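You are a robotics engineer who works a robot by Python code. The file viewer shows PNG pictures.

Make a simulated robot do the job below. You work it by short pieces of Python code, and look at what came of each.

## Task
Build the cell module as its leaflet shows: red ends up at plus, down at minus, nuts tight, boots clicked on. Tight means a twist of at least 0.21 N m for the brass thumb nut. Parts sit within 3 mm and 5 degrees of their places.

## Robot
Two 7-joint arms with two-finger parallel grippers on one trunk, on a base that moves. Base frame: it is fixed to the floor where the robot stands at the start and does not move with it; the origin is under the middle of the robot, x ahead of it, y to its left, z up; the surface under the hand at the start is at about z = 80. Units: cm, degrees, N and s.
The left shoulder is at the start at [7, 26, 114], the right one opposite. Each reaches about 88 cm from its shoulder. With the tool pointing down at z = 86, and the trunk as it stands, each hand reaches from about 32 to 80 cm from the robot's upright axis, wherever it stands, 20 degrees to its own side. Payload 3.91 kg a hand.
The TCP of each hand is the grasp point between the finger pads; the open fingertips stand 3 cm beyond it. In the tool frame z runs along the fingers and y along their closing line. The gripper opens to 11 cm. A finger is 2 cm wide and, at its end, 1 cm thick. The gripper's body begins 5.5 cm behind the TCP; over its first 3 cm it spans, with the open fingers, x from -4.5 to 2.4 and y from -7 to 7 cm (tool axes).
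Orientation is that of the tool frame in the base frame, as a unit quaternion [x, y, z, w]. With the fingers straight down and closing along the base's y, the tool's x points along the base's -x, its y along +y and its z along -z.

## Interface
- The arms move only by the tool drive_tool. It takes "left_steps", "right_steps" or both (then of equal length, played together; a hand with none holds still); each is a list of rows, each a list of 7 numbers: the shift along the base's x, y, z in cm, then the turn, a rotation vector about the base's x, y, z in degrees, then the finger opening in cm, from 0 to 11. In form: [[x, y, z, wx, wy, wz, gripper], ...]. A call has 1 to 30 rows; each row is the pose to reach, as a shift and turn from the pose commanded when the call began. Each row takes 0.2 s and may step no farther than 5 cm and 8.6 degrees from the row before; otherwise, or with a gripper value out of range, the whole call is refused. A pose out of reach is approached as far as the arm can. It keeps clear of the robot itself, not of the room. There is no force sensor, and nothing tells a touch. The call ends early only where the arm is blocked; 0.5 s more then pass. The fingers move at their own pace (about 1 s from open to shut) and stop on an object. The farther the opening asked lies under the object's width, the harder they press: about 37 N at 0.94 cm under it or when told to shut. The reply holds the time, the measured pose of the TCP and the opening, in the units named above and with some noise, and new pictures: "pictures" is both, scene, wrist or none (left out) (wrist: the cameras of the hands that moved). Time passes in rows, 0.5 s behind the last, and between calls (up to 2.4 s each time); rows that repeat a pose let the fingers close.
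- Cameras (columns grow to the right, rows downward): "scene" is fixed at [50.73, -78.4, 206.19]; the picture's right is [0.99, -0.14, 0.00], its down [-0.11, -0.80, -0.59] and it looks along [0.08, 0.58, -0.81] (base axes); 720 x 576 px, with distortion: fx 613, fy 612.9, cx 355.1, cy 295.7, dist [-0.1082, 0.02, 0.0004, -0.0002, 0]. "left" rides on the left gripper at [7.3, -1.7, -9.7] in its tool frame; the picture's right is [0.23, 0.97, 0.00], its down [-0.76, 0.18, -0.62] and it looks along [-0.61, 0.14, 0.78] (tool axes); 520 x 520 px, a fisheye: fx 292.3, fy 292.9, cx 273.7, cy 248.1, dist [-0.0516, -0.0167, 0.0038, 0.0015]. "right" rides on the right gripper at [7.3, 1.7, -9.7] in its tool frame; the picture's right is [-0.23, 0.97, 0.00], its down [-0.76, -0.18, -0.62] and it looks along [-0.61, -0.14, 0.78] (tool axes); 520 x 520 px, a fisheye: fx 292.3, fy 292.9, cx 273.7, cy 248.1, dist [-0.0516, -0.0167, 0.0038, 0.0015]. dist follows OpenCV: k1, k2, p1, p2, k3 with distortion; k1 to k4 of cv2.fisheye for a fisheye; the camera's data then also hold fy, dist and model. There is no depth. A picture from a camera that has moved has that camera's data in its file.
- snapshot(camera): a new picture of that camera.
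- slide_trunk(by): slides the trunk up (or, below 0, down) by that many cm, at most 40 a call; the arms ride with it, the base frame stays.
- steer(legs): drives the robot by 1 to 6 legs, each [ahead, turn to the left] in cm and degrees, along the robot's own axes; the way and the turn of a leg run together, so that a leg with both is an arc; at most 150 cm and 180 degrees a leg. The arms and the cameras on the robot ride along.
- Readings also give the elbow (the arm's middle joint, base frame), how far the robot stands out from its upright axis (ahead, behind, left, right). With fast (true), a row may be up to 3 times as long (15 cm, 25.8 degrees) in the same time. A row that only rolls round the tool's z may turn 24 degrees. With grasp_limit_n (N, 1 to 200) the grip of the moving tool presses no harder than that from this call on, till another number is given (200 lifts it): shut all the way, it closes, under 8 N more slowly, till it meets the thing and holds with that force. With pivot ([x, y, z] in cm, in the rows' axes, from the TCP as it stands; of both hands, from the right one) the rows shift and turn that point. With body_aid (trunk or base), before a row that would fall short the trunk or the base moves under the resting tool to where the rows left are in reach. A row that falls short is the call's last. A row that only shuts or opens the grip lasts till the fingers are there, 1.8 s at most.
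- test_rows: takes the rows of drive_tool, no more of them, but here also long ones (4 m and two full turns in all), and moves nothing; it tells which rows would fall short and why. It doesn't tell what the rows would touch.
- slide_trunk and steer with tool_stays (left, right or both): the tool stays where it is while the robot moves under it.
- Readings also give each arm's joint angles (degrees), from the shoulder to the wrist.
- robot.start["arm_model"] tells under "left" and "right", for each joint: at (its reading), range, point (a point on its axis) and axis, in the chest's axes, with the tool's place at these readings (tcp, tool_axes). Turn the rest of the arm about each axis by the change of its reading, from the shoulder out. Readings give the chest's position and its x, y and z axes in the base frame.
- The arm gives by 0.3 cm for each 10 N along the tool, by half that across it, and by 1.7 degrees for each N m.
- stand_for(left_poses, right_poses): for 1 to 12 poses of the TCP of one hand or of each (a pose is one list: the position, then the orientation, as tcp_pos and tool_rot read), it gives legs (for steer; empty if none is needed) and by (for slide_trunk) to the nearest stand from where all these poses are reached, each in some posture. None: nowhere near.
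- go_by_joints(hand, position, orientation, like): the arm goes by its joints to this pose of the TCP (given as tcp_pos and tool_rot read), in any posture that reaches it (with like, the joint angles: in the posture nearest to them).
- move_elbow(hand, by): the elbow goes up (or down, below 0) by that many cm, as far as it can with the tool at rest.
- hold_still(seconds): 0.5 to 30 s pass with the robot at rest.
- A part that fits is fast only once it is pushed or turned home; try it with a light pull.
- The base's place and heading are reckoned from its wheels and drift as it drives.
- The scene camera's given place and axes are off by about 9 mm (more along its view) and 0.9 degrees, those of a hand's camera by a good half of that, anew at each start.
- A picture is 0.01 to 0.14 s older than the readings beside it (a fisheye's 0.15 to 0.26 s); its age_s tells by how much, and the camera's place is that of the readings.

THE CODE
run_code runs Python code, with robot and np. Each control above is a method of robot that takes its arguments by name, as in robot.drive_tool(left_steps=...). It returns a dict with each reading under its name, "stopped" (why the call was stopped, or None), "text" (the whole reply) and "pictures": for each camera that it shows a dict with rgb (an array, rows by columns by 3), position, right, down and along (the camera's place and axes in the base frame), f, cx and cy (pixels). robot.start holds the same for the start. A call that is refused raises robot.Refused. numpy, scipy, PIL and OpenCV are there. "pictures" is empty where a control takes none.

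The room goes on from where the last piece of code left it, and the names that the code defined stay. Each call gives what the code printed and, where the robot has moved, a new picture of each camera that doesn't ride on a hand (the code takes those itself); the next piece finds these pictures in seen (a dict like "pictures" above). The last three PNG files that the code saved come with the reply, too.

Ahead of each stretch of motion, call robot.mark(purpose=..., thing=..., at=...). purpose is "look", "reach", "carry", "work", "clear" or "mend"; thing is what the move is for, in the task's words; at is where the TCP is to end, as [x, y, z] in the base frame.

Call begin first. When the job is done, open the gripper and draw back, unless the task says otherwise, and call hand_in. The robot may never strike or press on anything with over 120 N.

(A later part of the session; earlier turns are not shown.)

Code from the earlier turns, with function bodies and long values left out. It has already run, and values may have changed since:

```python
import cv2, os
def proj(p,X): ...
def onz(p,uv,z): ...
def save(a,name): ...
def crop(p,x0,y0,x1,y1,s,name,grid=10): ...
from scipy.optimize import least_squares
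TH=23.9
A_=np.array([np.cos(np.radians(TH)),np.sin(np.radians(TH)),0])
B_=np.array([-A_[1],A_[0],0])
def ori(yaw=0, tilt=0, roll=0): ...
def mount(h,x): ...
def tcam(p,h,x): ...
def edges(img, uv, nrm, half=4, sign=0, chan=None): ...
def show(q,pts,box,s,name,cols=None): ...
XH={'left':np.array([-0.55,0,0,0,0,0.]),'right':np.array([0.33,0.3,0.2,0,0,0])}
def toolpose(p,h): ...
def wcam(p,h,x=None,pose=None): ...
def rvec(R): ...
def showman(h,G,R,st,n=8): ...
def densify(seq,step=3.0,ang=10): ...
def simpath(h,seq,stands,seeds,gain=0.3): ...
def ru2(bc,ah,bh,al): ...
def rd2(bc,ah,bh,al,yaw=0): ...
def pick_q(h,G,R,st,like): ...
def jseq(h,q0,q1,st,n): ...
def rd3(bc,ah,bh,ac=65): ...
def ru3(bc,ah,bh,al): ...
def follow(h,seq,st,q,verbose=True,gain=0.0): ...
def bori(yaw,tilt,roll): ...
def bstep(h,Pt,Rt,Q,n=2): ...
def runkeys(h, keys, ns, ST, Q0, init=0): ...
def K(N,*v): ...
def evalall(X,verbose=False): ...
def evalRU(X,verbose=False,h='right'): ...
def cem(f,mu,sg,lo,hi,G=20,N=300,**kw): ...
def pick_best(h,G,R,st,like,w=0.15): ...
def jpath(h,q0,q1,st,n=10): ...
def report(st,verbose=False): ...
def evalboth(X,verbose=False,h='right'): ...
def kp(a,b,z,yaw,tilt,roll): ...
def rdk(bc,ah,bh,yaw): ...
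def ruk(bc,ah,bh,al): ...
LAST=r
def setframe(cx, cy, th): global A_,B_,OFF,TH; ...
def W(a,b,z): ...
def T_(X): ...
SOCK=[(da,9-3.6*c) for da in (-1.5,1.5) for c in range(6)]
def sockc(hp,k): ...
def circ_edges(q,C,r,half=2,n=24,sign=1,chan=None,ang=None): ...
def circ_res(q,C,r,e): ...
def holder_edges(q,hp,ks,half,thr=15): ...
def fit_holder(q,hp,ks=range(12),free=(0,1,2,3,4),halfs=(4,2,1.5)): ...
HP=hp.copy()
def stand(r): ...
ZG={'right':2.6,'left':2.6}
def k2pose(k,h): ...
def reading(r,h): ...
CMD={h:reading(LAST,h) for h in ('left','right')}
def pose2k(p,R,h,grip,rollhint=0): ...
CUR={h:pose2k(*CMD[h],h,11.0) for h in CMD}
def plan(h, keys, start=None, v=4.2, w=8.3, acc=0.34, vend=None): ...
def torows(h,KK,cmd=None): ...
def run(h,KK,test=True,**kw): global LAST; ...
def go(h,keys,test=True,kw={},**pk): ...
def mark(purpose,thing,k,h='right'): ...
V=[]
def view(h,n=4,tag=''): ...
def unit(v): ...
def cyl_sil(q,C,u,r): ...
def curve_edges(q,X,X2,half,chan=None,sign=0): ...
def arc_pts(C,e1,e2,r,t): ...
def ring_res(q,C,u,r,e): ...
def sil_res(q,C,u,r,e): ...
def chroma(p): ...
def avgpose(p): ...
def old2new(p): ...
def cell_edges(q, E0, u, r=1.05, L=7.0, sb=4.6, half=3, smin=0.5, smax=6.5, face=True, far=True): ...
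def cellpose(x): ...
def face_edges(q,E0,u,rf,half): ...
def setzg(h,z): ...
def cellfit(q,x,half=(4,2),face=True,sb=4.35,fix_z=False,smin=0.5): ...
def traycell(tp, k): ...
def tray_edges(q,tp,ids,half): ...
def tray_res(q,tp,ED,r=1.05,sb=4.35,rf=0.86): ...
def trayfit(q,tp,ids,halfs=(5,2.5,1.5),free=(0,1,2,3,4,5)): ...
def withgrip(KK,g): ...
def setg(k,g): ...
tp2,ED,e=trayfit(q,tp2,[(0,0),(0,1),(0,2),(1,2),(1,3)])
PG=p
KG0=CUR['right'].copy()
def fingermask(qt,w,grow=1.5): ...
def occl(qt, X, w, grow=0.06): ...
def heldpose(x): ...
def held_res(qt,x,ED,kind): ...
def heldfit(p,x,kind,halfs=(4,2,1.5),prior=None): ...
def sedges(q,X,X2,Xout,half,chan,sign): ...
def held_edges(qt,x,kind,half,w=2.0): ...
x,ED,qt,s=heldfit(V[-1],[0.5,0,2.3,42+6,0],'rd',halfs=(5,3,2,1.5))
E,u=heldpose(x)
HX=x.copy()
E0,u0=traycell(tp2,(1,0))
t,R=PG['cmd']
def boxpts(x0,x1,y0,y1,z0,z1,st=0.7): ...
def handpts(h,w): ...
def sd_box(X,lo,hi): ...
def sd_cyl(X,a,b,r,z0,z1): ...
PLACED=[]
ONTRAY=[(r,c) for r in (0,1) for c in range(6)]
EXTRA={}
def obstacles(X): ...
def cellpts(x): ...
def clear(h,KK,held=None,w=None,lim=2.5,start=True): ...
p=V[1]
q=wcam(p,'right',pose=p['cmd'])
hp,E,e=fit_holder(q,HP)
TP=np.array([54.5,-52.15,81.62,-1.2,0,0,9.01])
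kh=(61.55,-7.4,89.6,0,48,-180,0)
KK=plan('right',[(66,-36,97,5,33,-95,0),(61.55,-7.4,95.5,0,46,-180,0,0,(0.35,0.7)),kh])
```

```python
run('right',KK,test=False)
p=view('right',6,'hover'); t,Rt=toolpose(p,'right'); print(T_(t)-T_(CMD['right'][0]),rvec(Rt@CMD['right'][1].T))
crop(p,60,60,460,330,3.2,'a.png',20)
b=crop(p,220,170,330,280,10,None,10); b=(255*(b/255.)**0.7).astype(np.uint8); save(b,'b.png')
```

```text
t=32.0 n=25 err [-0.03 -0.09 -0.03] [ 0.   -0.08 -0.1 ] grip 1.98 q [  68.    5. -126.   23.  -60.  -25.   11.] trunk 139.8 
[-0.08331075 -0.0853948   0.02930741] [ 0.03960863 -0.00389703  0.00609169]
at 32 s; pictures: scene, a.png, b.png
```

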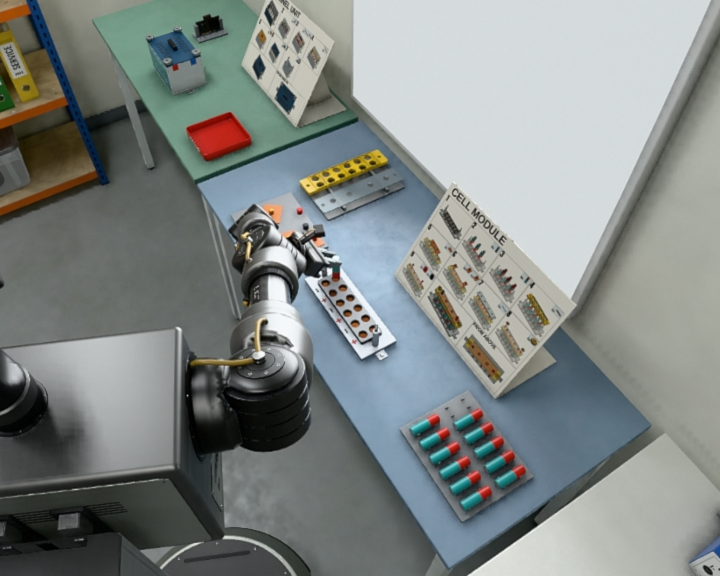

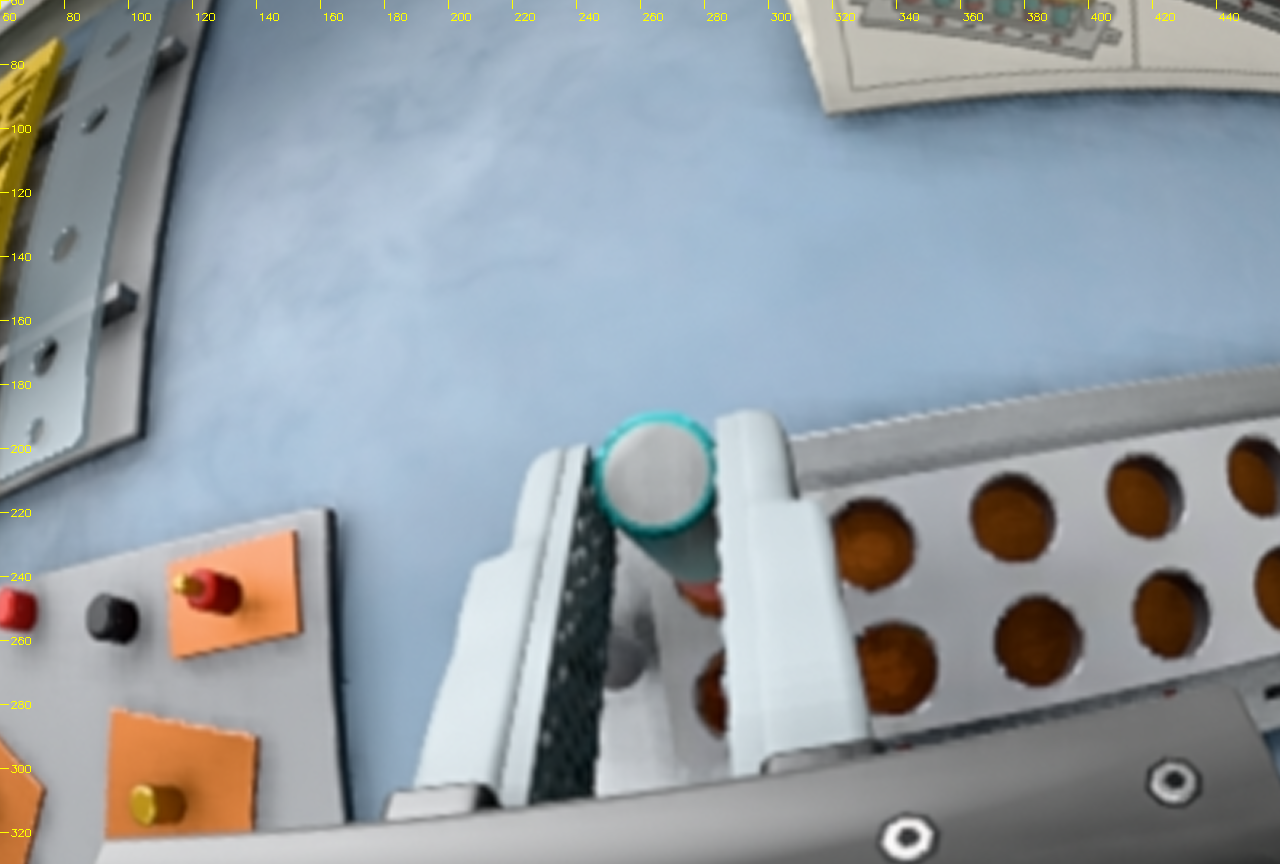

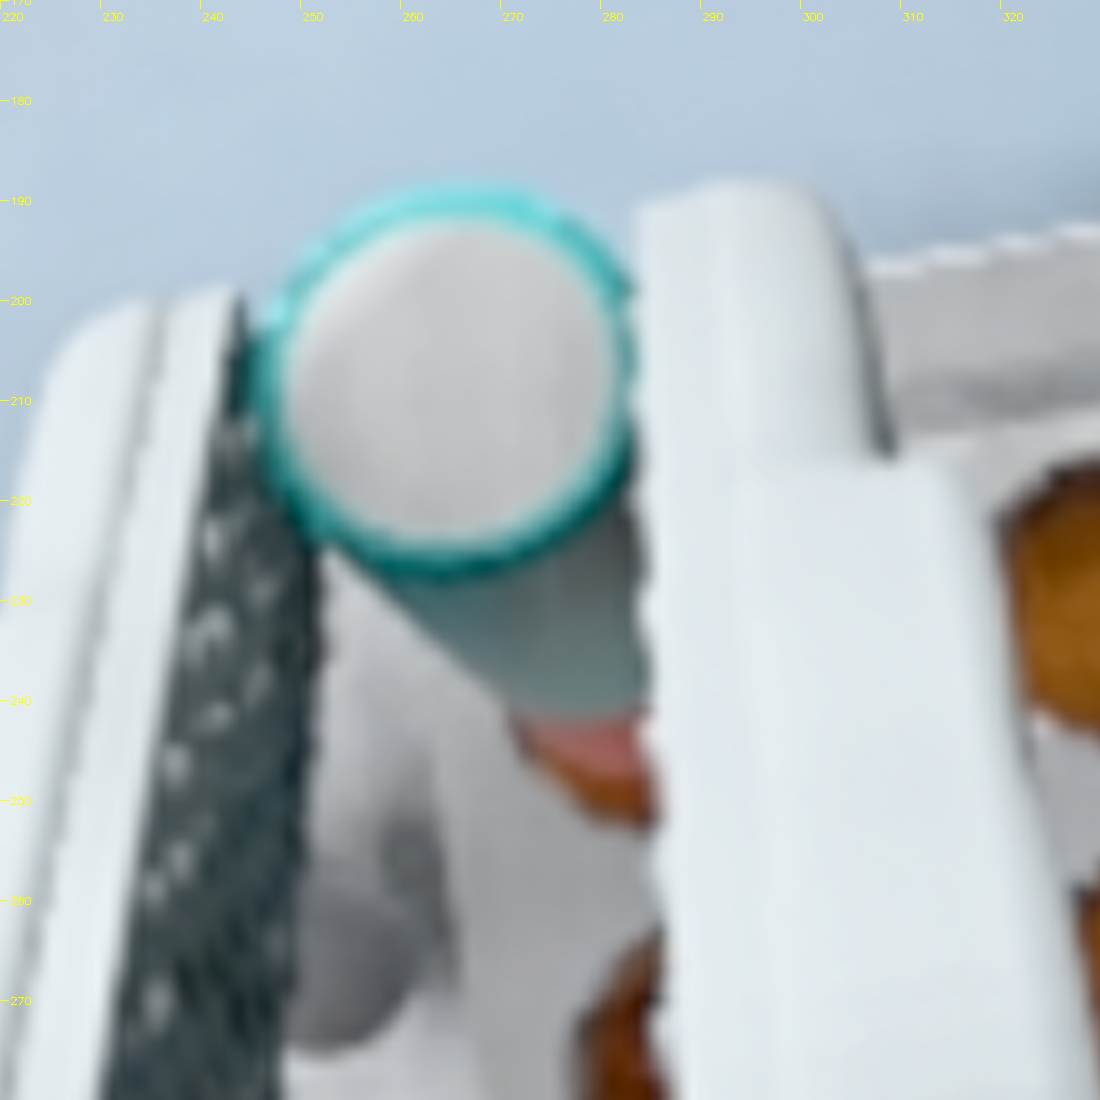

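```python
def seg_occ(o,X,cyls):
    s=np.linspace(0.3,0.99,120)[None,:,None]; Pp=T_(o+(X[:,None,:]-o)*s); m=np.zeros(len(X),bool)
    for c in cyls: m|=(sd_cyl(Pp,*c)<0.08).any(1)
    return m
def vis(q,p,pose,X,held=None,cyls=()):
    t,R=pose; qt=tcam(p,p['h'],XH[p['h']]); Xt=(X-t)@R; m=~occl(qt,Xt,max(p['grip'],0.0)+0.02,0.12)
    if held is not None:
        E,u=heldpose(held); o=qt['position']; Pp=o+(Xt[:,None,:]-o)*np.linspace(0.4,0.999,150)[None,:,None]-E; s=Pp@u
        m&=~((s>-0.1)&(s<7.05)&(np.linalg.norm(Pp-s[...,None]*u,axis=-1)<1.13)).any(1)
    cy=[(60,b,0.65,80,86.9) for b in (-4.15,-28.65)]+[(60,b,0.3,80,90) for b in (-4.15,-28.65)]+[(60+SOCK[k][0],-16.4+SOCK[k][1],1.15,81,88.1) for k in PLACED]+list(cyls)
    m&=~seg_occ(q['position'],X,cy); uv=proj(q,X)
    return m&(uv>6).all(1)&(uv<514).all(1)&(np.hypot(uv[:,0]-273.7,uv[:,1]-248.1)<295)
def fit_holder2(p,hp,held=None,pose=None,free=(0,1,2,3),halfs=(4,2,1.5),zprior=None):
    pose=pose or p['cmd']; q=wcam(p,p['h'],pose=pose); hp=np.array(hp,float); free=list(free); t=np.arange(32)*np.pi/16
    for half in halfs:
        E=[]
        for k in range(12):
            if k in PLACED: continue
            C=sockc(hp,k); m=vis(q,p,pose,arc_pts(C,np.array([1.,0,0]),np.array([0,1.,0]),hp[4],t),held)
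            if m.sum()<3: continue
            e,st=circ_edges(q,C,hp[4],half,chan=q['rgb'][...,2],ang=t[m]); g=st>12
            if g.sum()>2: E.append((k,e[g]))
        def f(x):
            h=hp.copy(); h[free]=x; r=np.concatenate([circ_res(q,sockc(h,k),h[4],e) for k,e in E]); return r
        s=least_squares(f,hp[free],loss='cauchy',f_scale=0.4); hp[free]=s.x
    return hp,E,q,s
def hT(hp): return np.r_[T_(np.array([hp[0],hp[1],hp[3]])),hp[2]-TH,hp[4]]
HP=np.array([61.76,11.57,25.92,82.27,1.09])
p=V[-1]
x,ED,qt,s=heldfit(p,HX,'rd',halfs=(3,2,1.5)); print(x.round(2),np.median(np.abs(s.fun)))
hp,E,q,s=fit_holder2(p,HP,x,free=range(5)); print(hT(hp).round(2),np.median(np.abs(s.fun)))
def offset(p,x,hp,k):
    t,R=p['cmd']; E,u=heldpose(x); bot=t+R@(E+7*u); uw=R@u; d=T_(sockc(hp,k))-T_(bot)
    return d,np.degrees([uw@A_,uw@B_])
print(offset(p,x,hp,6))
show(q,[e for k,e in E]+list(ED.values()),(230,170,480,300),5.5,'a.png')
```

```text
[ 0.42 -0.04  2.53 47.67  0.42] 0.10295951489769202
[ 59.98 -16.33  82.27   0.04   1.08] 0.1538343391467296
(array([-0.1638227 ,  0.07743313, -0.8577983 ]), array([ 0.33471382, -0.4239228 ]))
at 32 s; pictures: a.png
```

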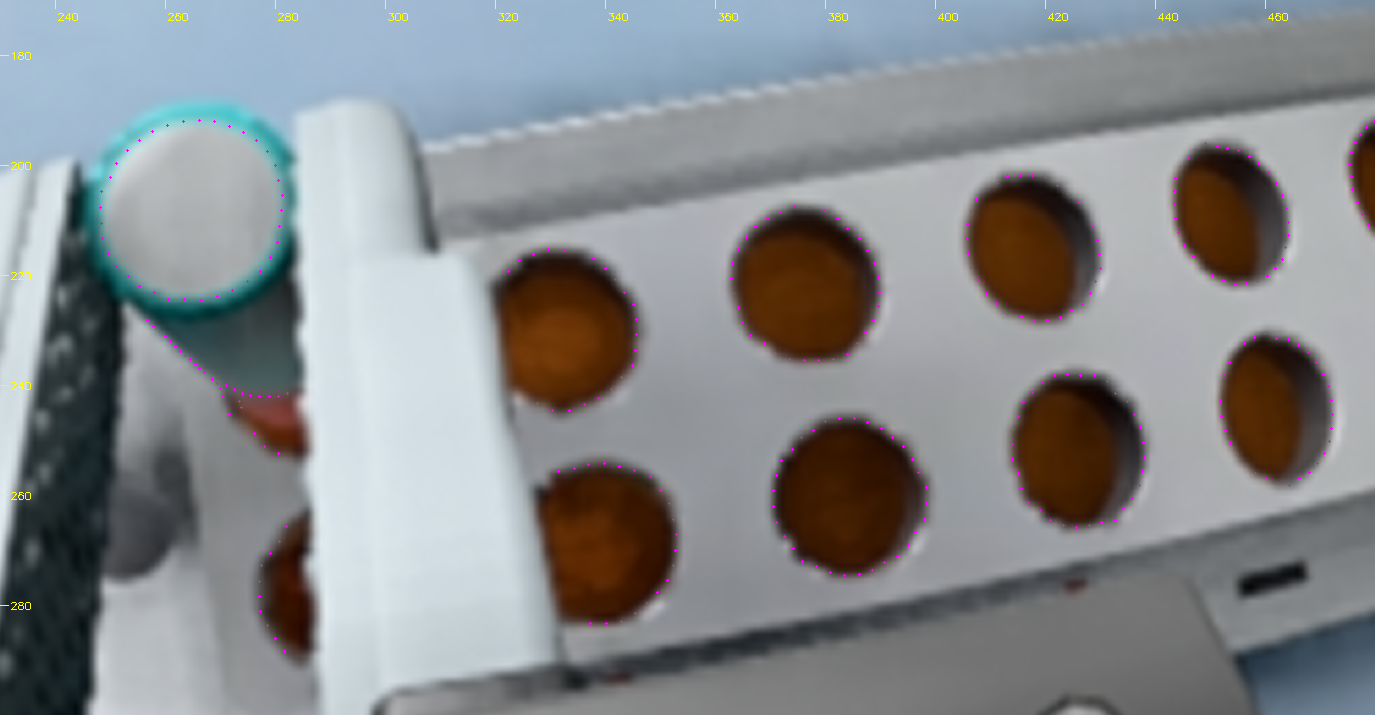

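```python
def measure(kind,k,x0,pic=None,n=6,prior=None):
    p=view('right',n,'hover'); x,ED,qt,s1=heldfit(p,x0,kind,halfs=(3,2,1.5),prior=prior); hp,E,q,s2=fit_holder2(p,HP,x)
    d,tl=offset(p,x,hp,k); p['x']=x; p['hp']=hp
    print(' held',x.round(2),'holder',hT(hp).round(2),'res',np.median(np.abs(s1.fun)).round(2),np.median(np.abs(s2.fun)).round(2),'offset',d.round(2),'tilt',tl.round(2))
    if pic: show(q,[e for k,e in E]+list(ED.values()),(160,160,400,310),5.5,pic)
    return d,tl,x
k0=CUR['right'].copy(); k1=k0+[-0.14,0.06,-0.68,0,0,0,0,0]
run('right',np.array([k0+(k1-k0)*[1,1,0.6,0,0,0,0,0],k1]))
d,tl,x=measure('rd',6,x,'a.png')
b=crop(V[-1],240,210,310,280,14,None,10); save(b,'b.png')
```

```text
t=32.6 n=2 err [-0.13 -0.18  0.11] [-0.05 -0.07  0.  ] grip 1.98 q [  66.    5. -122.   20.  -59.  -28.    7.] trunk 139.59 
 held [ 0.41 -0.04  2.55 47.83  0.38] holder [ 60.05 -16.34  82.    -0.07   1.09] res 0.15 0.19 offset [ 0.08  0.   -0.43] tilt [ 0.17 -0.38]
at 33 s; pictures: scene, a.png, b.png
```

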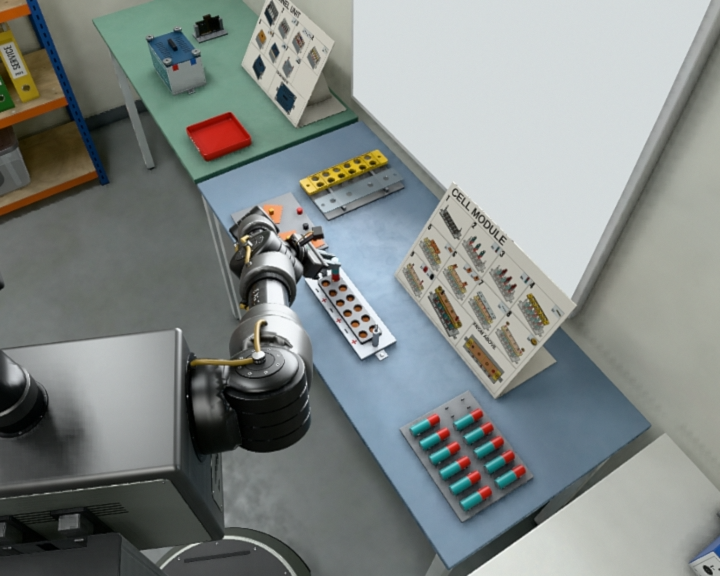

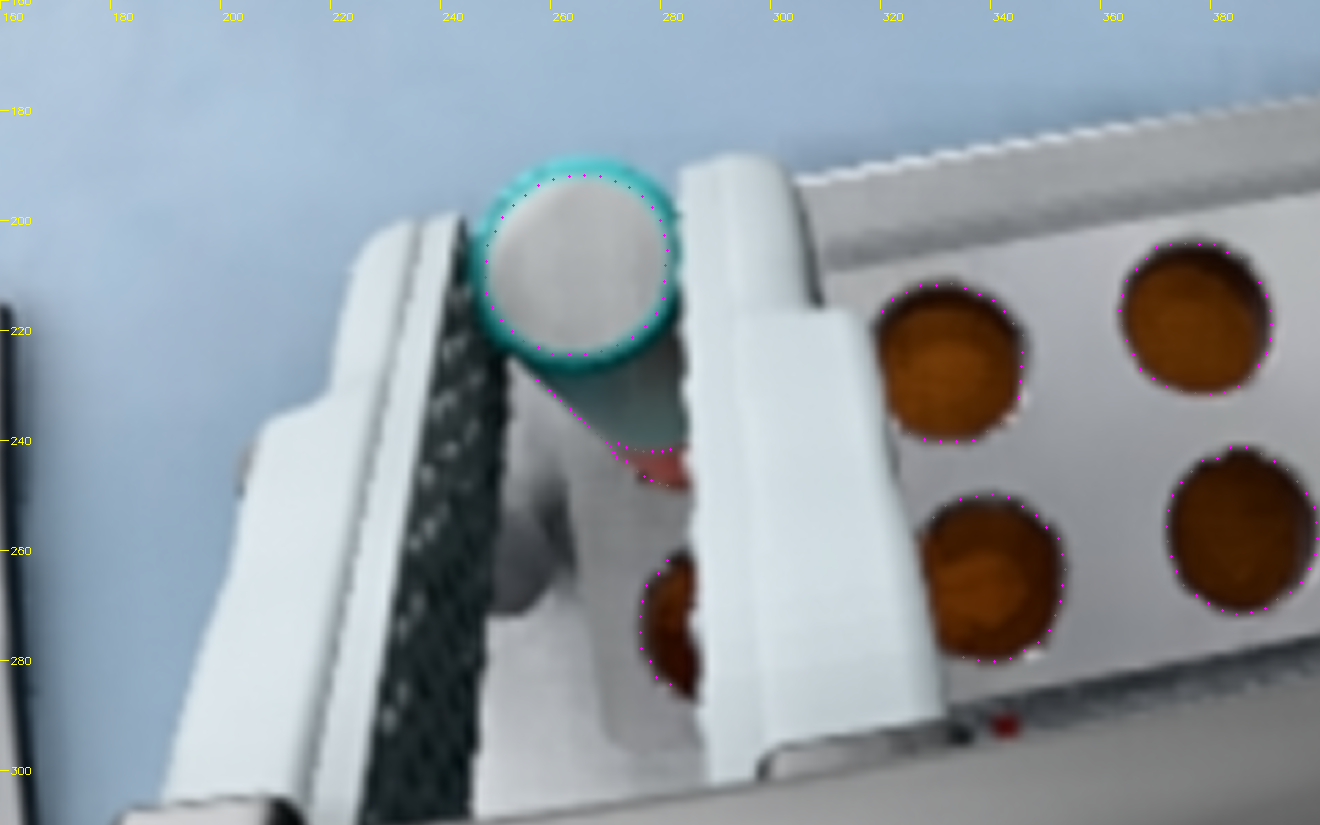

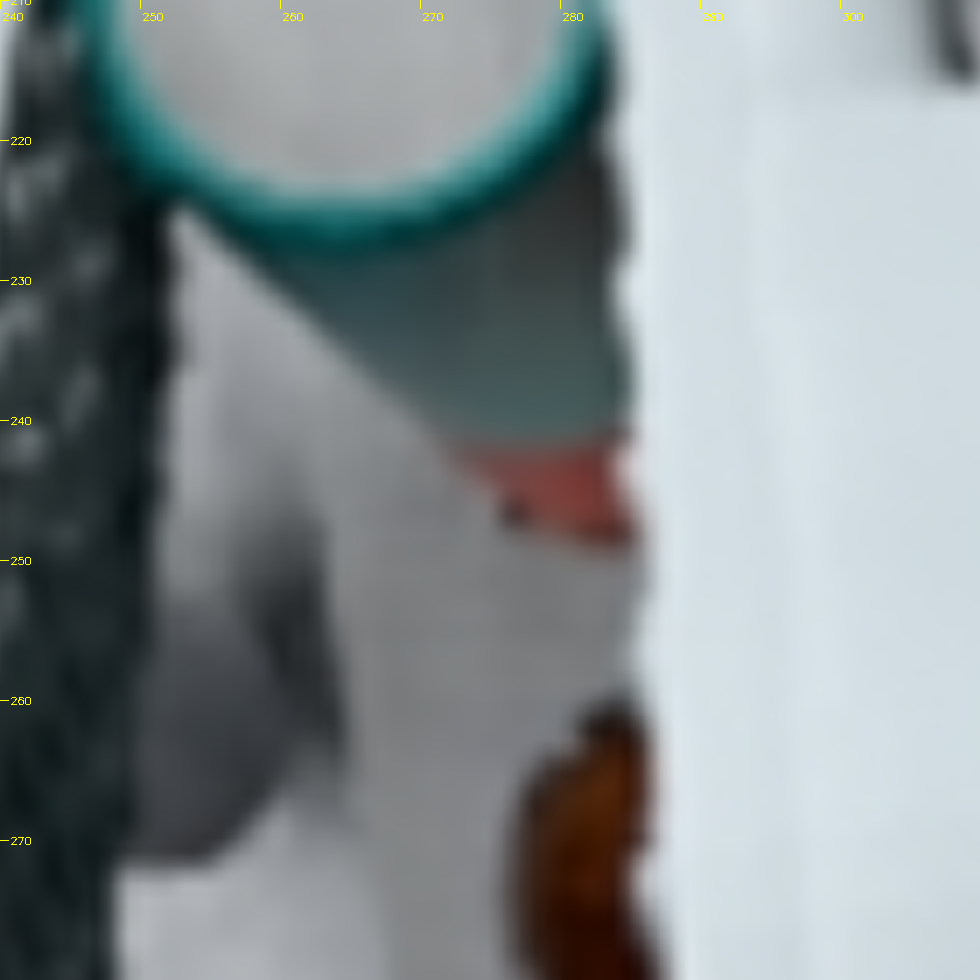

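```python
t,Rt=toolpose(V[-1],'right'); print(T_(t)-T_(CMD['right'][0]))
d,tl,x=measure('rd',6,x); t,Rt=toolpose(V[-1],'right'); print(T_(t)-T_(CMD['right'][0]))
for i in range(3):
    r=robot.snapshot(camera='right'); print(r['pictures']['right']['age_s'],np.abs(r['pictures']['right']['rgb']-V[-1]['rgb']).mean())
print(LAST['text'])
```

```text
[-0.13497963 -0.26702677  0.18788402]
 held [ 0.41 -0.04  2.55 47.85  0.39] holder [ 60.05 -16.34  82.    -0.06   1.09] res 0.17 0.19 offset [ 0.08  0.01 -0.43] tilt [ 0.15 -0.39]
[-0.13497963 -0.26702677  0.18788402]
0.206 5.497241
0.206 8.351608
0.206 3.5309513
time_s: 32.6
left_tcp_pos: [-10.09, 4.97, 134.83]
left_tool_rot: [0.727, -0.686, 0.001, 0.0]
left_grip_width: 11.02
left_joint angles: [128.8, 26.2, -120.0, 83.2, -84.2, 35.2, 139.6]
left_elbow: [-20.91, -17.35, 160.58]
right_tcp_pos: [57.13, 19.19, 90.94]
right_tool_rot: [0.89, 0.205, 0.397, -0.091]
right_grip_width: 1.98
right_joint angles: [66.2, 4.9, -121.9, 20.5, -59.3, -28.0, 6.9]
right_elbow: [45.59, -7.52, 122.86]
right joints allow a turn about the tool's z of: [360.0, -190.0]
trunk travel left (down, up): [-90.9, 3.1]
robot x, y, heading: [21.07, -50.2, 93.1]
stands out: [71.4, 28.4, 48.6, 43.2]
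chest position: [21.27, -50.07, 139.59]
chest axes: [[-0.0578, 0.9983, -0.0005], [-0.9983, -0.0578, -0.0001], [-0.0001, 0.0005, 1.0]]
at 33 s; pictures: none, as the robot has not moved
```

```python
k0=CUR['right'].copy(); k1=k0+[0.04,0.0,-0.7,0,0,0,0,0]
run('right',np.array([k0+(k1-k0)*[1,1,0.35,0,0,0,0,0],k0+(k1-k0)*[1,1,0.75,0,0,0,0,0],k1,k1,k1]))
d,tl,x=measure('rd',6,x); t,Rt=toolpose(V[-1],'right'); print(T_(t)-T_(CMD['right'][0]))
b=crop(V[-1],240,210,310,280,14,None,10); save(b,'b.png')
```

```text
t=33.8 n=5 err [-0.16 -0.26  0.19] [-0.17  0.07  0.07] grip 1.98 q [  63.    4. -114.   13.  -55.  -32.   -3.] trunk 139.88 
 held [ 0.42 -0.04  2.53 47.94  0.46] holder [ 60.01 -16.34  82.07   0.01   1.09] res 0.13 0.2 offset [0.01 0.01 0.33] tilt [ 0.06 -0.46]
[-0.06624549 -0.02629286  0.04716723]
at 34 s; pictures: scene, b.png
```

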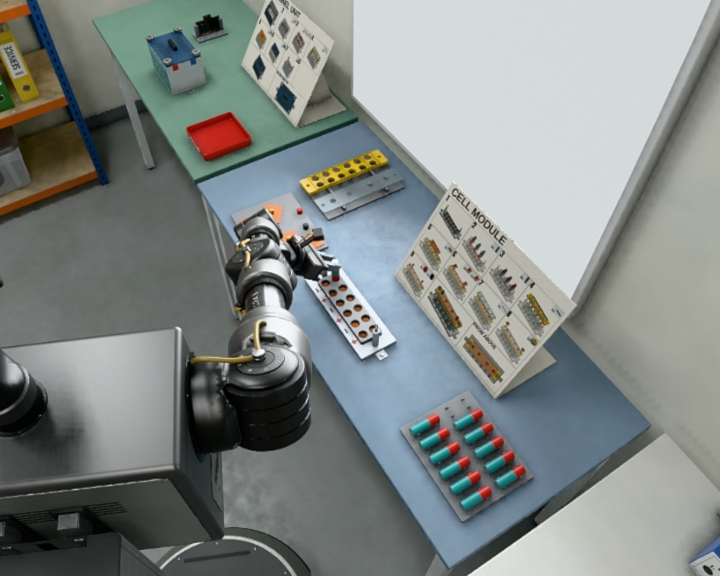

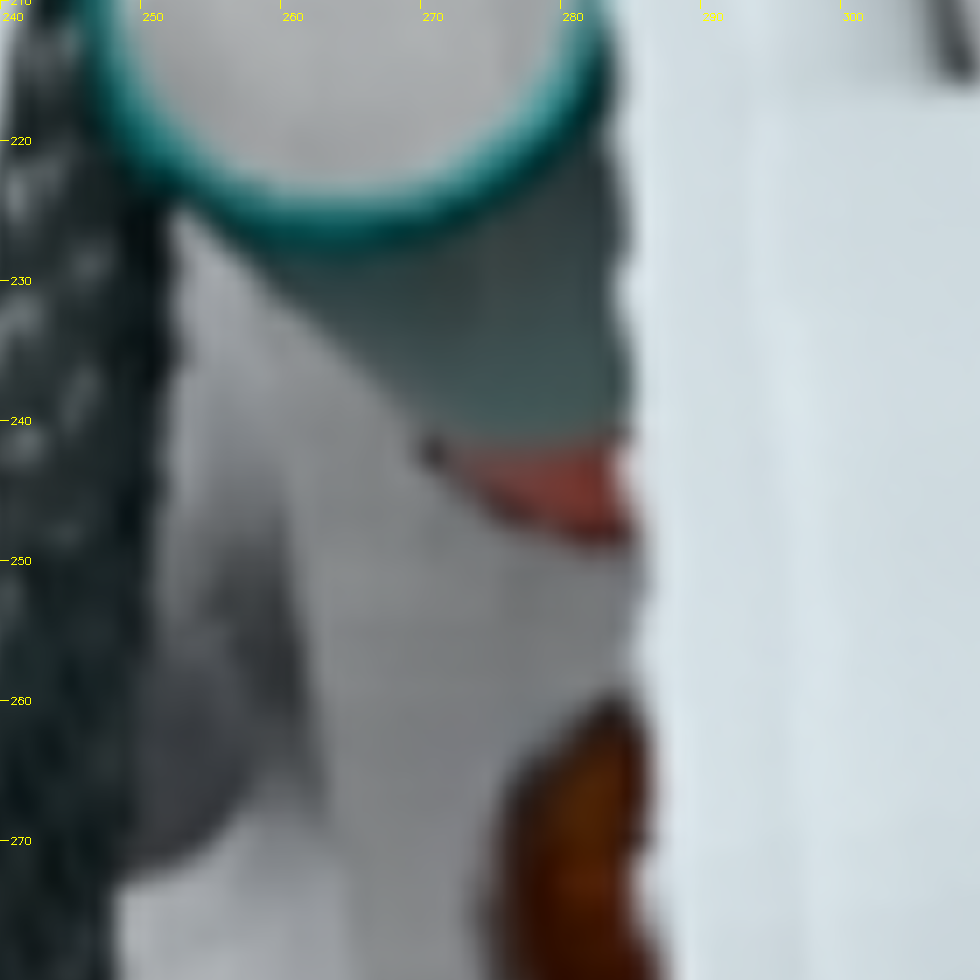

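```python
k0=CUR['right'].copy(); k1=k0+[0,0,-0.78,0,0,0,0,0]
KK=np.array([k0+(k1-k0)*0.45,k0+(k1-k0)*0.85,k1,k1,k1])
print(robot.test_rows(right_steps=torows('right',KK))['text'])
run('right',KK)
d,tl,x=measure('rd',6,x)
```

```text
every row is in reach
t=34.8 n=5 err [-0.13 -0.18  0.08] [-0.07 -0.17 -0.01] grip 1.98 q [  62.    4. -108.   12.  -52.  -36.   -8.] trunk 139.73 
 held [ 0.44 -0.04  2.51 47.96  0.68] holder [ 59.98 -16.31  82.18   0.09   1.09] res 0.11 0.23 offset [-0.04  0.08  1.18] tilt [ 0.04 -0.68]
at 35 s; pictures: scene
```

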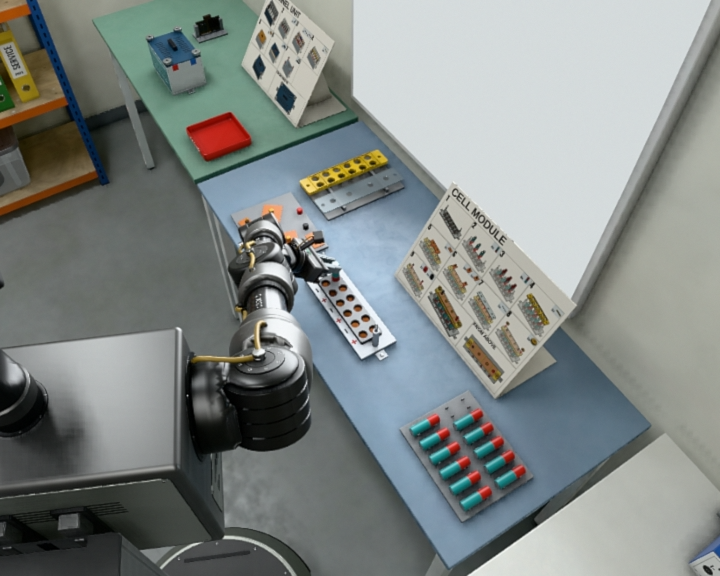

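```python
k0=CUR['right'].copy()
mark('clear','cell',k0)
print(clear('right',np.array([setg(k0,2.8)]),w=2.86))
run('right',np.array([setg(k0,2.8)]))
d,tl,x=measure('rd',6,x); b=crop(V[-1],200,160,340,290,8,'a.png',10)
PLACED.append(6)
def graspkey(c):
    k=KG0.copy(); k[0]-=c*3.8*np.sin(np.radians(1.3)); k[1]-=3.8*c; k[6]=2.9; return k
kg=graspkey(1); ONTRAY.remove((1,1))
KK=plan('right',[list(k0[:7]+[-0.5,0,6,0,0,0,2.8])+[0,(0.6,0.25)],(66,-36,96,5,33,-95,2.9),list(kg[:7]+[-0.8,0,5.5,0,0,0,0])+[0,(0.3,0.5)],kg]); print(len(KK),clear('right',KK))
print(KK.round(1))
```

```text
{('finger', 'post'): (0.11, 1.0)}
t=35.7 n=1 err [-0.06 -0.37  0.19] [-0.08 -0.17 -0.26] grip 2.78 q [  62.    4. -108.   12.  -52.  -36.   -8.] trunk 139.64 
 held [ 0.3  -0.14  2.61 47.91  0.52] holder [ 60.   -16.19  82.16   0.13   1.09] res 0.11 0.22 offset [0.   0.08 1.34] tilt [ 0.09 -0.52]
26 {('finger', 'post'): (0.1, 0.0), ('finger', 'cells'): (0.34, 0.0), ('finger', 'traycells'): (0.51, 26.0), ('finger', 'table'): (0.91, 26.0)}
[[  61.3   -7.3   89.3    0.    48.  -180.     2.8    0. ]
 [  61.3   -8.7   92.4    0.2   47.3 -176.     2.8    0. ]
 [  61.7  -11.5   93.6    0.7   45.8 -167.6    2.8    0. ]
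 [  62.2  -14.4   94.1    1.2   44.3 -159.2    2.8    0. ]
 [  62.7  -17.2   94.3    1.7   42.8 -150.7    2.8    0. ]
 [  63.2  -20.1   94.6    2.2   41.3 -142.3    2.8    0. ]
 [  63.7  -22.9   94.8    2.7   39.9 -133.8    2.9    0. ]
 [  64.1  -25.6   95.     3.1   38.6 -125.4    2.9    0. ]
 [  64.5  -28.2   95.     3.4   37.6 -117.     2.9    0. ]
 [  64.7  -30.7   94.9    3.5   36.8 -108.7    2.9    0. ]
 [  64.9  -33.1   94.8    3.6   36.3 -100.5    2.9    0. ]
 [  65.   -35.3   94.5    3.6   36.   -92.3    2.9    0. ]
 [  65.1  -37.5   94.2    3.5   35.8  -84.2    2.9    0. ]
 [  65.1  -39.5   93.8    3.2   35.9  -76.1    2.9    0. ]
 [  65.   -41.4   93.3    3.    36.1  -68.2    2.9    0. ]
 [  64.9  -43.3   92.7    2.6   36.5  -60.2    2.9    0. ]
 [  64.8  -45.    92.     2.2   37.1  -52.4    2.9    0. ]
 [  64.5  -46.7   91.3    1.7   37.8  -44.6    2.9    0. ]
 [  64.3  -48.3   90.6    1.1   38.5  -36.8    2.9    0. ]
 [  64.1  -49.9   89.9    0.6   39.2  -29.1    2.9    0. ]
 [  63.9  -51.6   89.1    0.1   40.   -21.3    2.9    0. ]
 [  63.7  -53.2   88.2   -0.4   40.7  -13.5    2.9    0. ]
 [  63.5  -54.9   86.9   -0.9   41.5   -5.7    2.9    0. ]
 [  63.6  -56.1   84.5   -1.3   42.    -0.     2.9    0. ]
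 [  64.   -56.1   82.4   -1.3   42.     0.     2.9    0. ]
 [  64.1  -56.1   81.7   -1.3   42.     0.     2.9    0. ]]
at 36 s; pictures: scene, a.png
```

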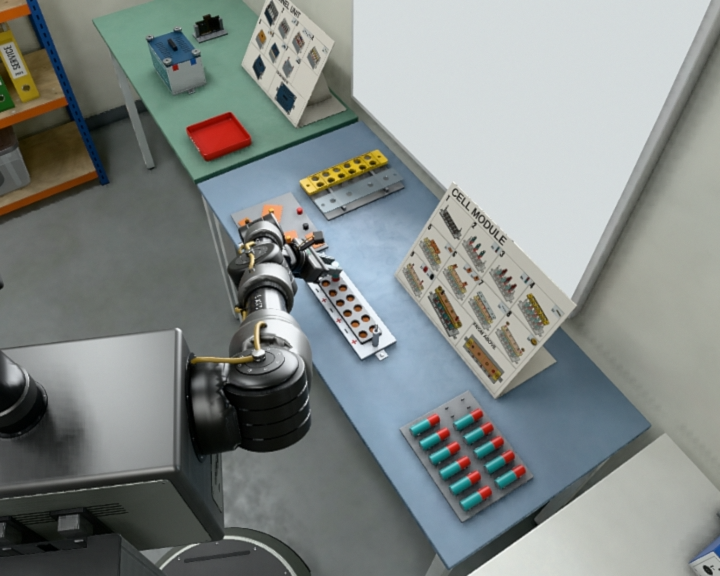

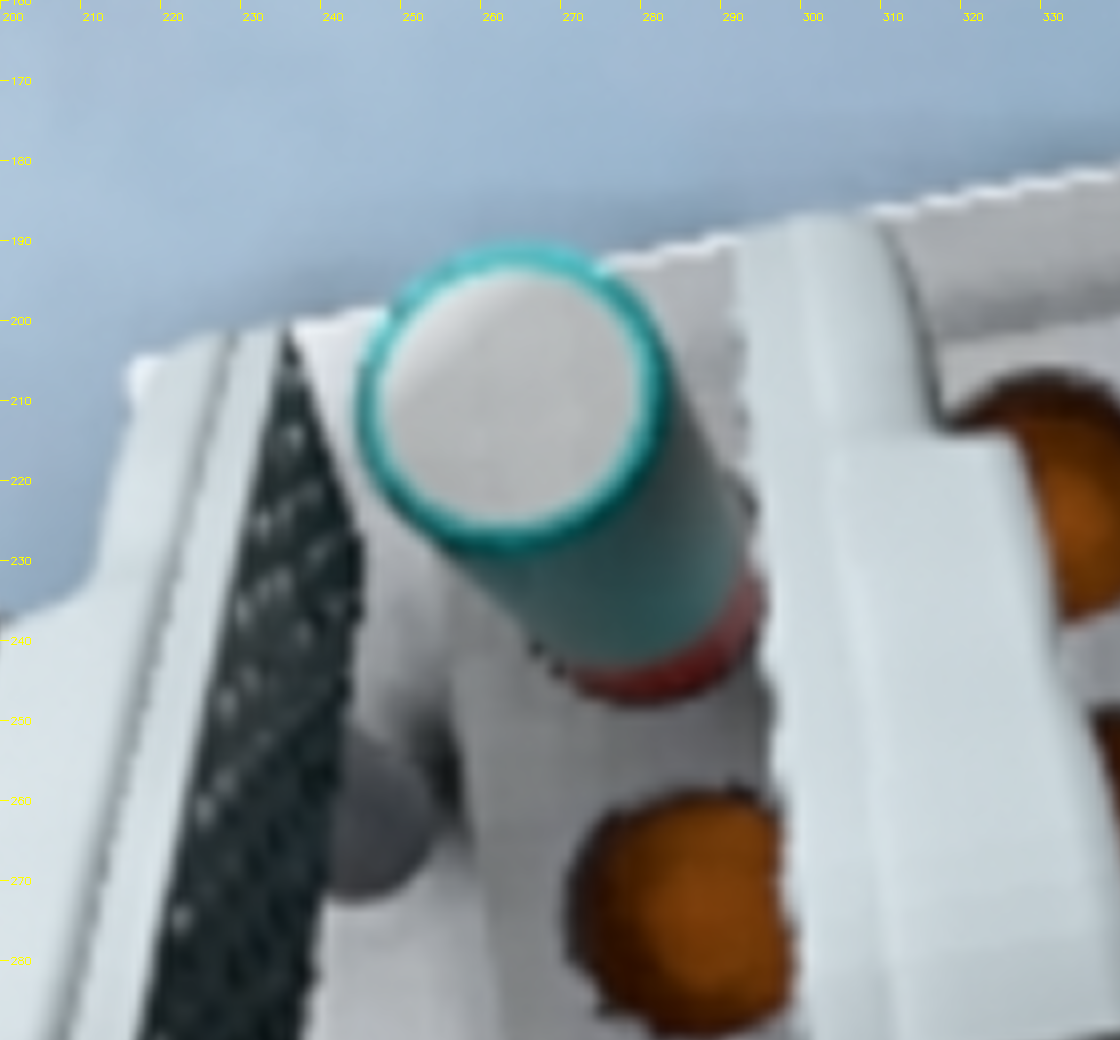

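```python
ESTAR=np.array([0.43,-0.05,2.52])
def hold(KK,n=2): return np.r_[KK,np.repeat(KK[-1:],n,0)]
def traycheck(k,ids=None,kind='rd'):
    p=view('right',6,'pregrasp'); q=wcam(chroma(p),'right',pose=p['cmd'])
    ids=ids or [j for j in ONTRAY if abs(j[1]-k[1])<=2 and (j[0]==0 or abs(j[1]-k[1])==2)]
    tp,ED,e=trayfit(q,TP,ids); E0,u0=traycell(tp,k); t,R=p['cmd']; Et=R.T@(E0-t); d=R@(Et-ESTAR); d=np.array([d@A_,d@B_,d[2]])
    print(' tray',tp.round(2),'res',e.round(2),'end in tool',Et.round(2),'shift',d.round(2))
    show(q,[np.concatenate(list(x.values())) for x in ED.values()],(60,40,460,300),3.2,'a.png')
    return d,tp
TP=np.array([54.59,-52.18,81.65,-1.25,0,0,9.01])
mark('reach','cell',kg)
KK=plan('right',[list(k0[:7]+[-0.7,-0.4,6,0,0,0,2.8])+[0,(0.6,0.25)],(66,-36,96,5,33,-95,2.9),list(kg[:7]+[-0.8,0,5.5,0,0,0,0])+[0,(0.3,0.4)],kg]); KK=hold(KK); print(len(KK))
run('right',KK)
d,tp=traycheck((1,1))
```

```text
28
t=41.3 n=28 err [-0.17 -0.08  0.1 ] [-0.17 -0.06 -0.07] grip 2.86 q [  29.   71. -108.  100.    3.  -67.  158.] trunk 139.8 
 tray [ 54.63 -52.13  81.71  -1.29  -0.13   0.11   9.01] res 0.17 end in tool [ 0.35 -0.04  2.49] shift [0.04 0.01 0.07]
at 41 s; pictures: scene, a.png
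```

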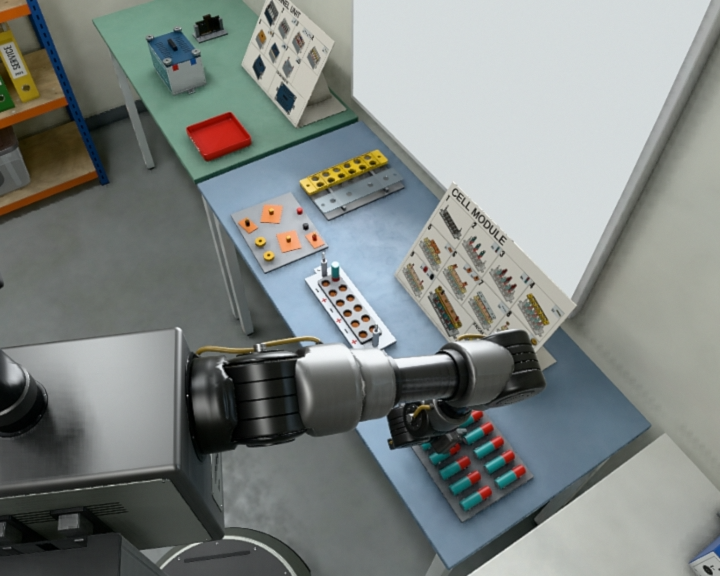

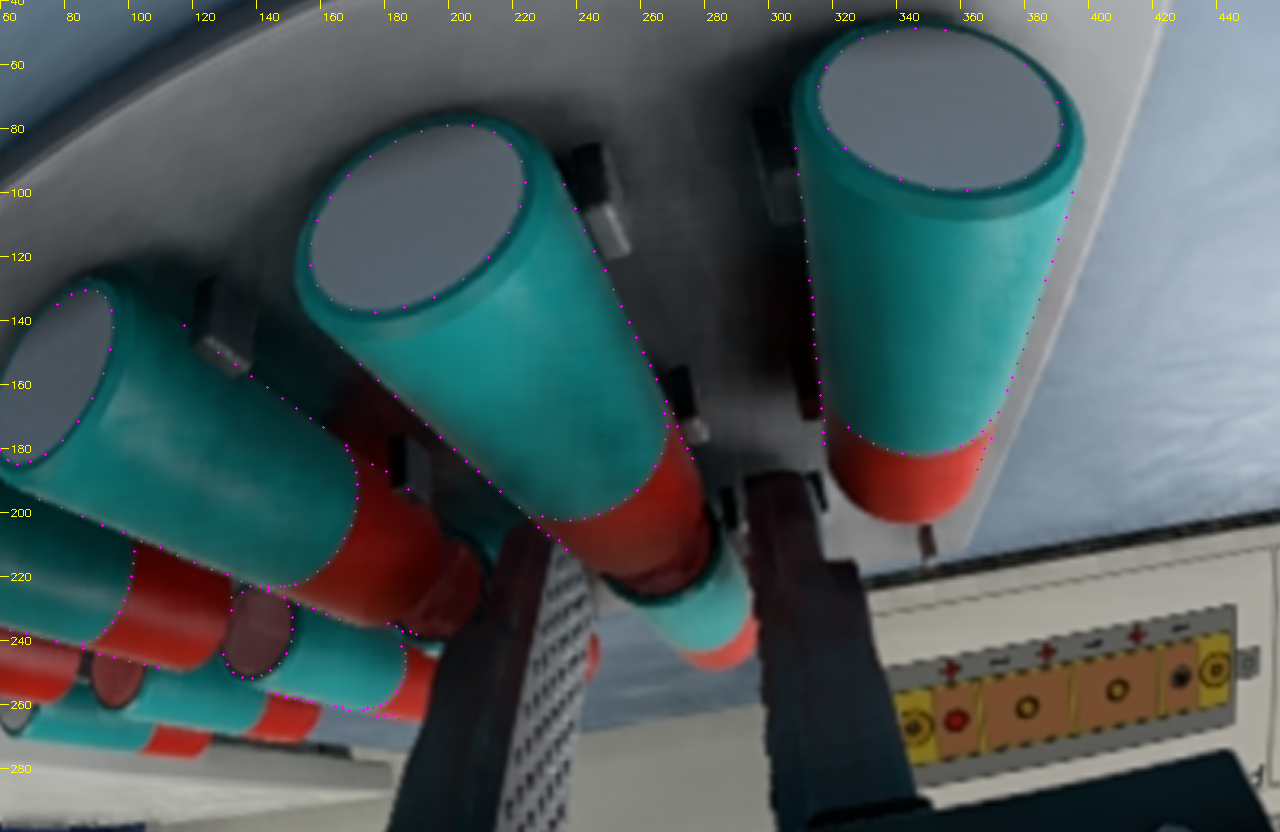

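```python
def close(h='right',**kw):
    r=run(h,np.array([setg(CUR[h],0)]),test=False,**kw); return r[h+'_grip_width']
def hoverkey(k,x,yaw=0,gap=0.5,tilt=None):
    tilt=x[3] if tilt is None else tilt
    kk=np.array([0,0,0,yaw,tilt,-180,0,0.]); R=ori(yaw,tilt,-180); E,u=heldpose(x); o=R@(E+7*u-[0,0,ZG['right']]); o=np.array([o@A_,o@B_,o[2]])
    kk[:3]=np.array([59.99+SOCK[k][0],-16.34+SOCK[k][1],82.25+gap])-o; return kk
def carry_rd(k,yaw=0):
    k0=CUR['right'].copy(); kh=hoverkey(k,HX,yaw); mark('carry','cell',kh-[0,0,1.6,0,0,0,0,0])
    KK=plan('right',[list(k0[:7]+[0,0.5,5.5,0,0,0,0])+[0,(0.6,0.2)],(66,-36,98,5+yaw/2,33,-95,0),list(kh[:7]+[0.3,0,7.5,0,-2,0,0])+[0,(0.4,0.55)],kh]); KK=hold(KK,min(2,30-len(KK)))
    c=clear('right',KK,cellpts(HX)); print(len(KK),c); return KK,c
HX=np.array([0.41,-0.04,2.53,47.85,0.3])
w=close(); assert 1.85<w<2.1
KK,c=carry_rd(8)
assert min(v[0] for n,v in c.items() if n[1] not in ('table',))>0.3
run('right',KK)
d,tl,x=measure('rd',8,HX,'a.png')
```

```text
t=41.9 n=1 err [-0.13 -0.06  0.09] [-0.17 -0.06 -0.07] grip 1.95 q [  29.   71. -108.  100.    3.  -67.  158.] trunk 139.8 
28 {('finger', 'table'): (0.91, 0.0), ('finger', 'traycells'): (0.48, 0.0), ('held', 'table'): (0.59, 0.0), ('held', 'traycells'): (1.71, 0.0), ('held', 'holder'): (0.44, 26.0)}
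t=47.6 n=28 err [-0.13 -0.09 -0.  ] [ 0.01  0.03 -0.  ] grip 1.95 q [  72.   19. -125.   56.  -68.  -37.   29.] trunk 139.78 
 held [ 0.31 -0.06  2.58 48.14  0.19] holder [ 60.04 -16.32  82.2    0.24   1.09] res 0.15 0.21 offset [ 0.11 -0.01 -0.44] tilt [-0.29 -0.19]
at 48 s; pictures: scene, a.png
```

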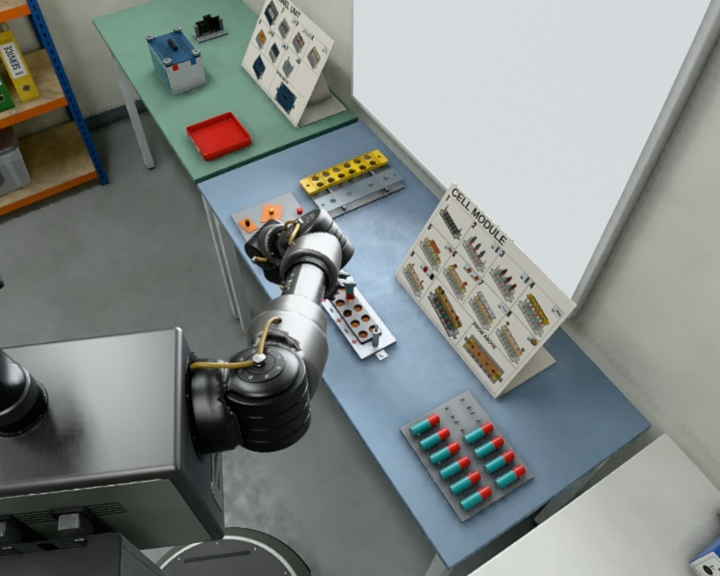

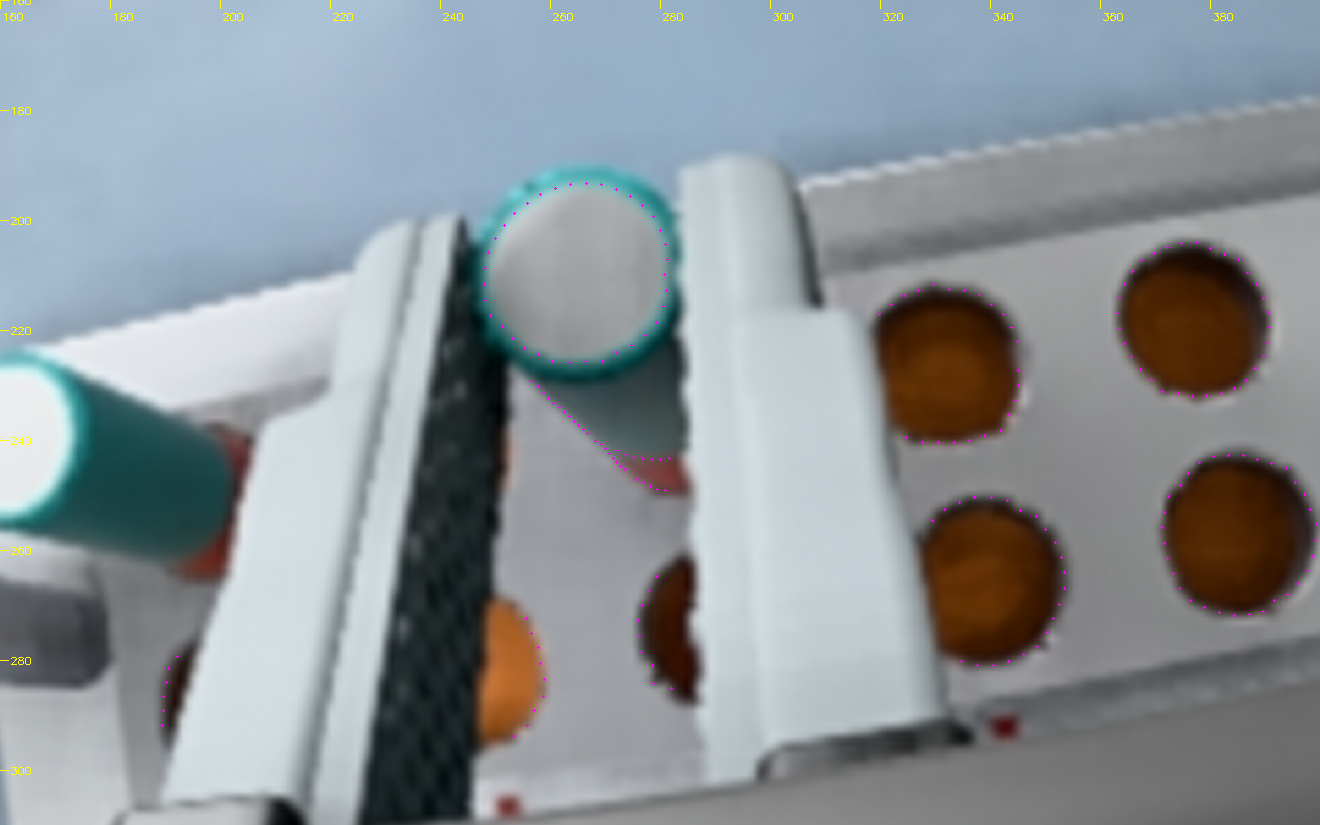

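```python
def insert(d,depth=1.17):
    k0=CUR['right'].copy(); dz=d[2]-depth; gap=-d[2]; rows=[]
    for z in (-0.35*gap,-0.8*gap,-gap-0.25,-gap-0.7,dz,dz,dz):
        rows.append(k0+[d[0],d[1],z,0,0,0,0,0])
    run('right',np.array(rows))
insert(d)
d,tl,x=measure('rd',8,x,'a.png')
```

```text
t=49.1 n=7 err [-0.11 -0.16  0.07] [-0.26  0.25 -0.15] grip 1.95 q [  70.   18. -126.   52.  -65.  -36.   27.] trunk 139.78 
 held [ 0.32 -0.05  2.56 47.85  0.08] holder [ 60.02 -16.32  82.15   0.29   1.09] res 0.14 0.2 offset [-0.06  0.    1.09] tilt [ 0.   -0.08]
at 49 s; pictures: scene, a.png
```

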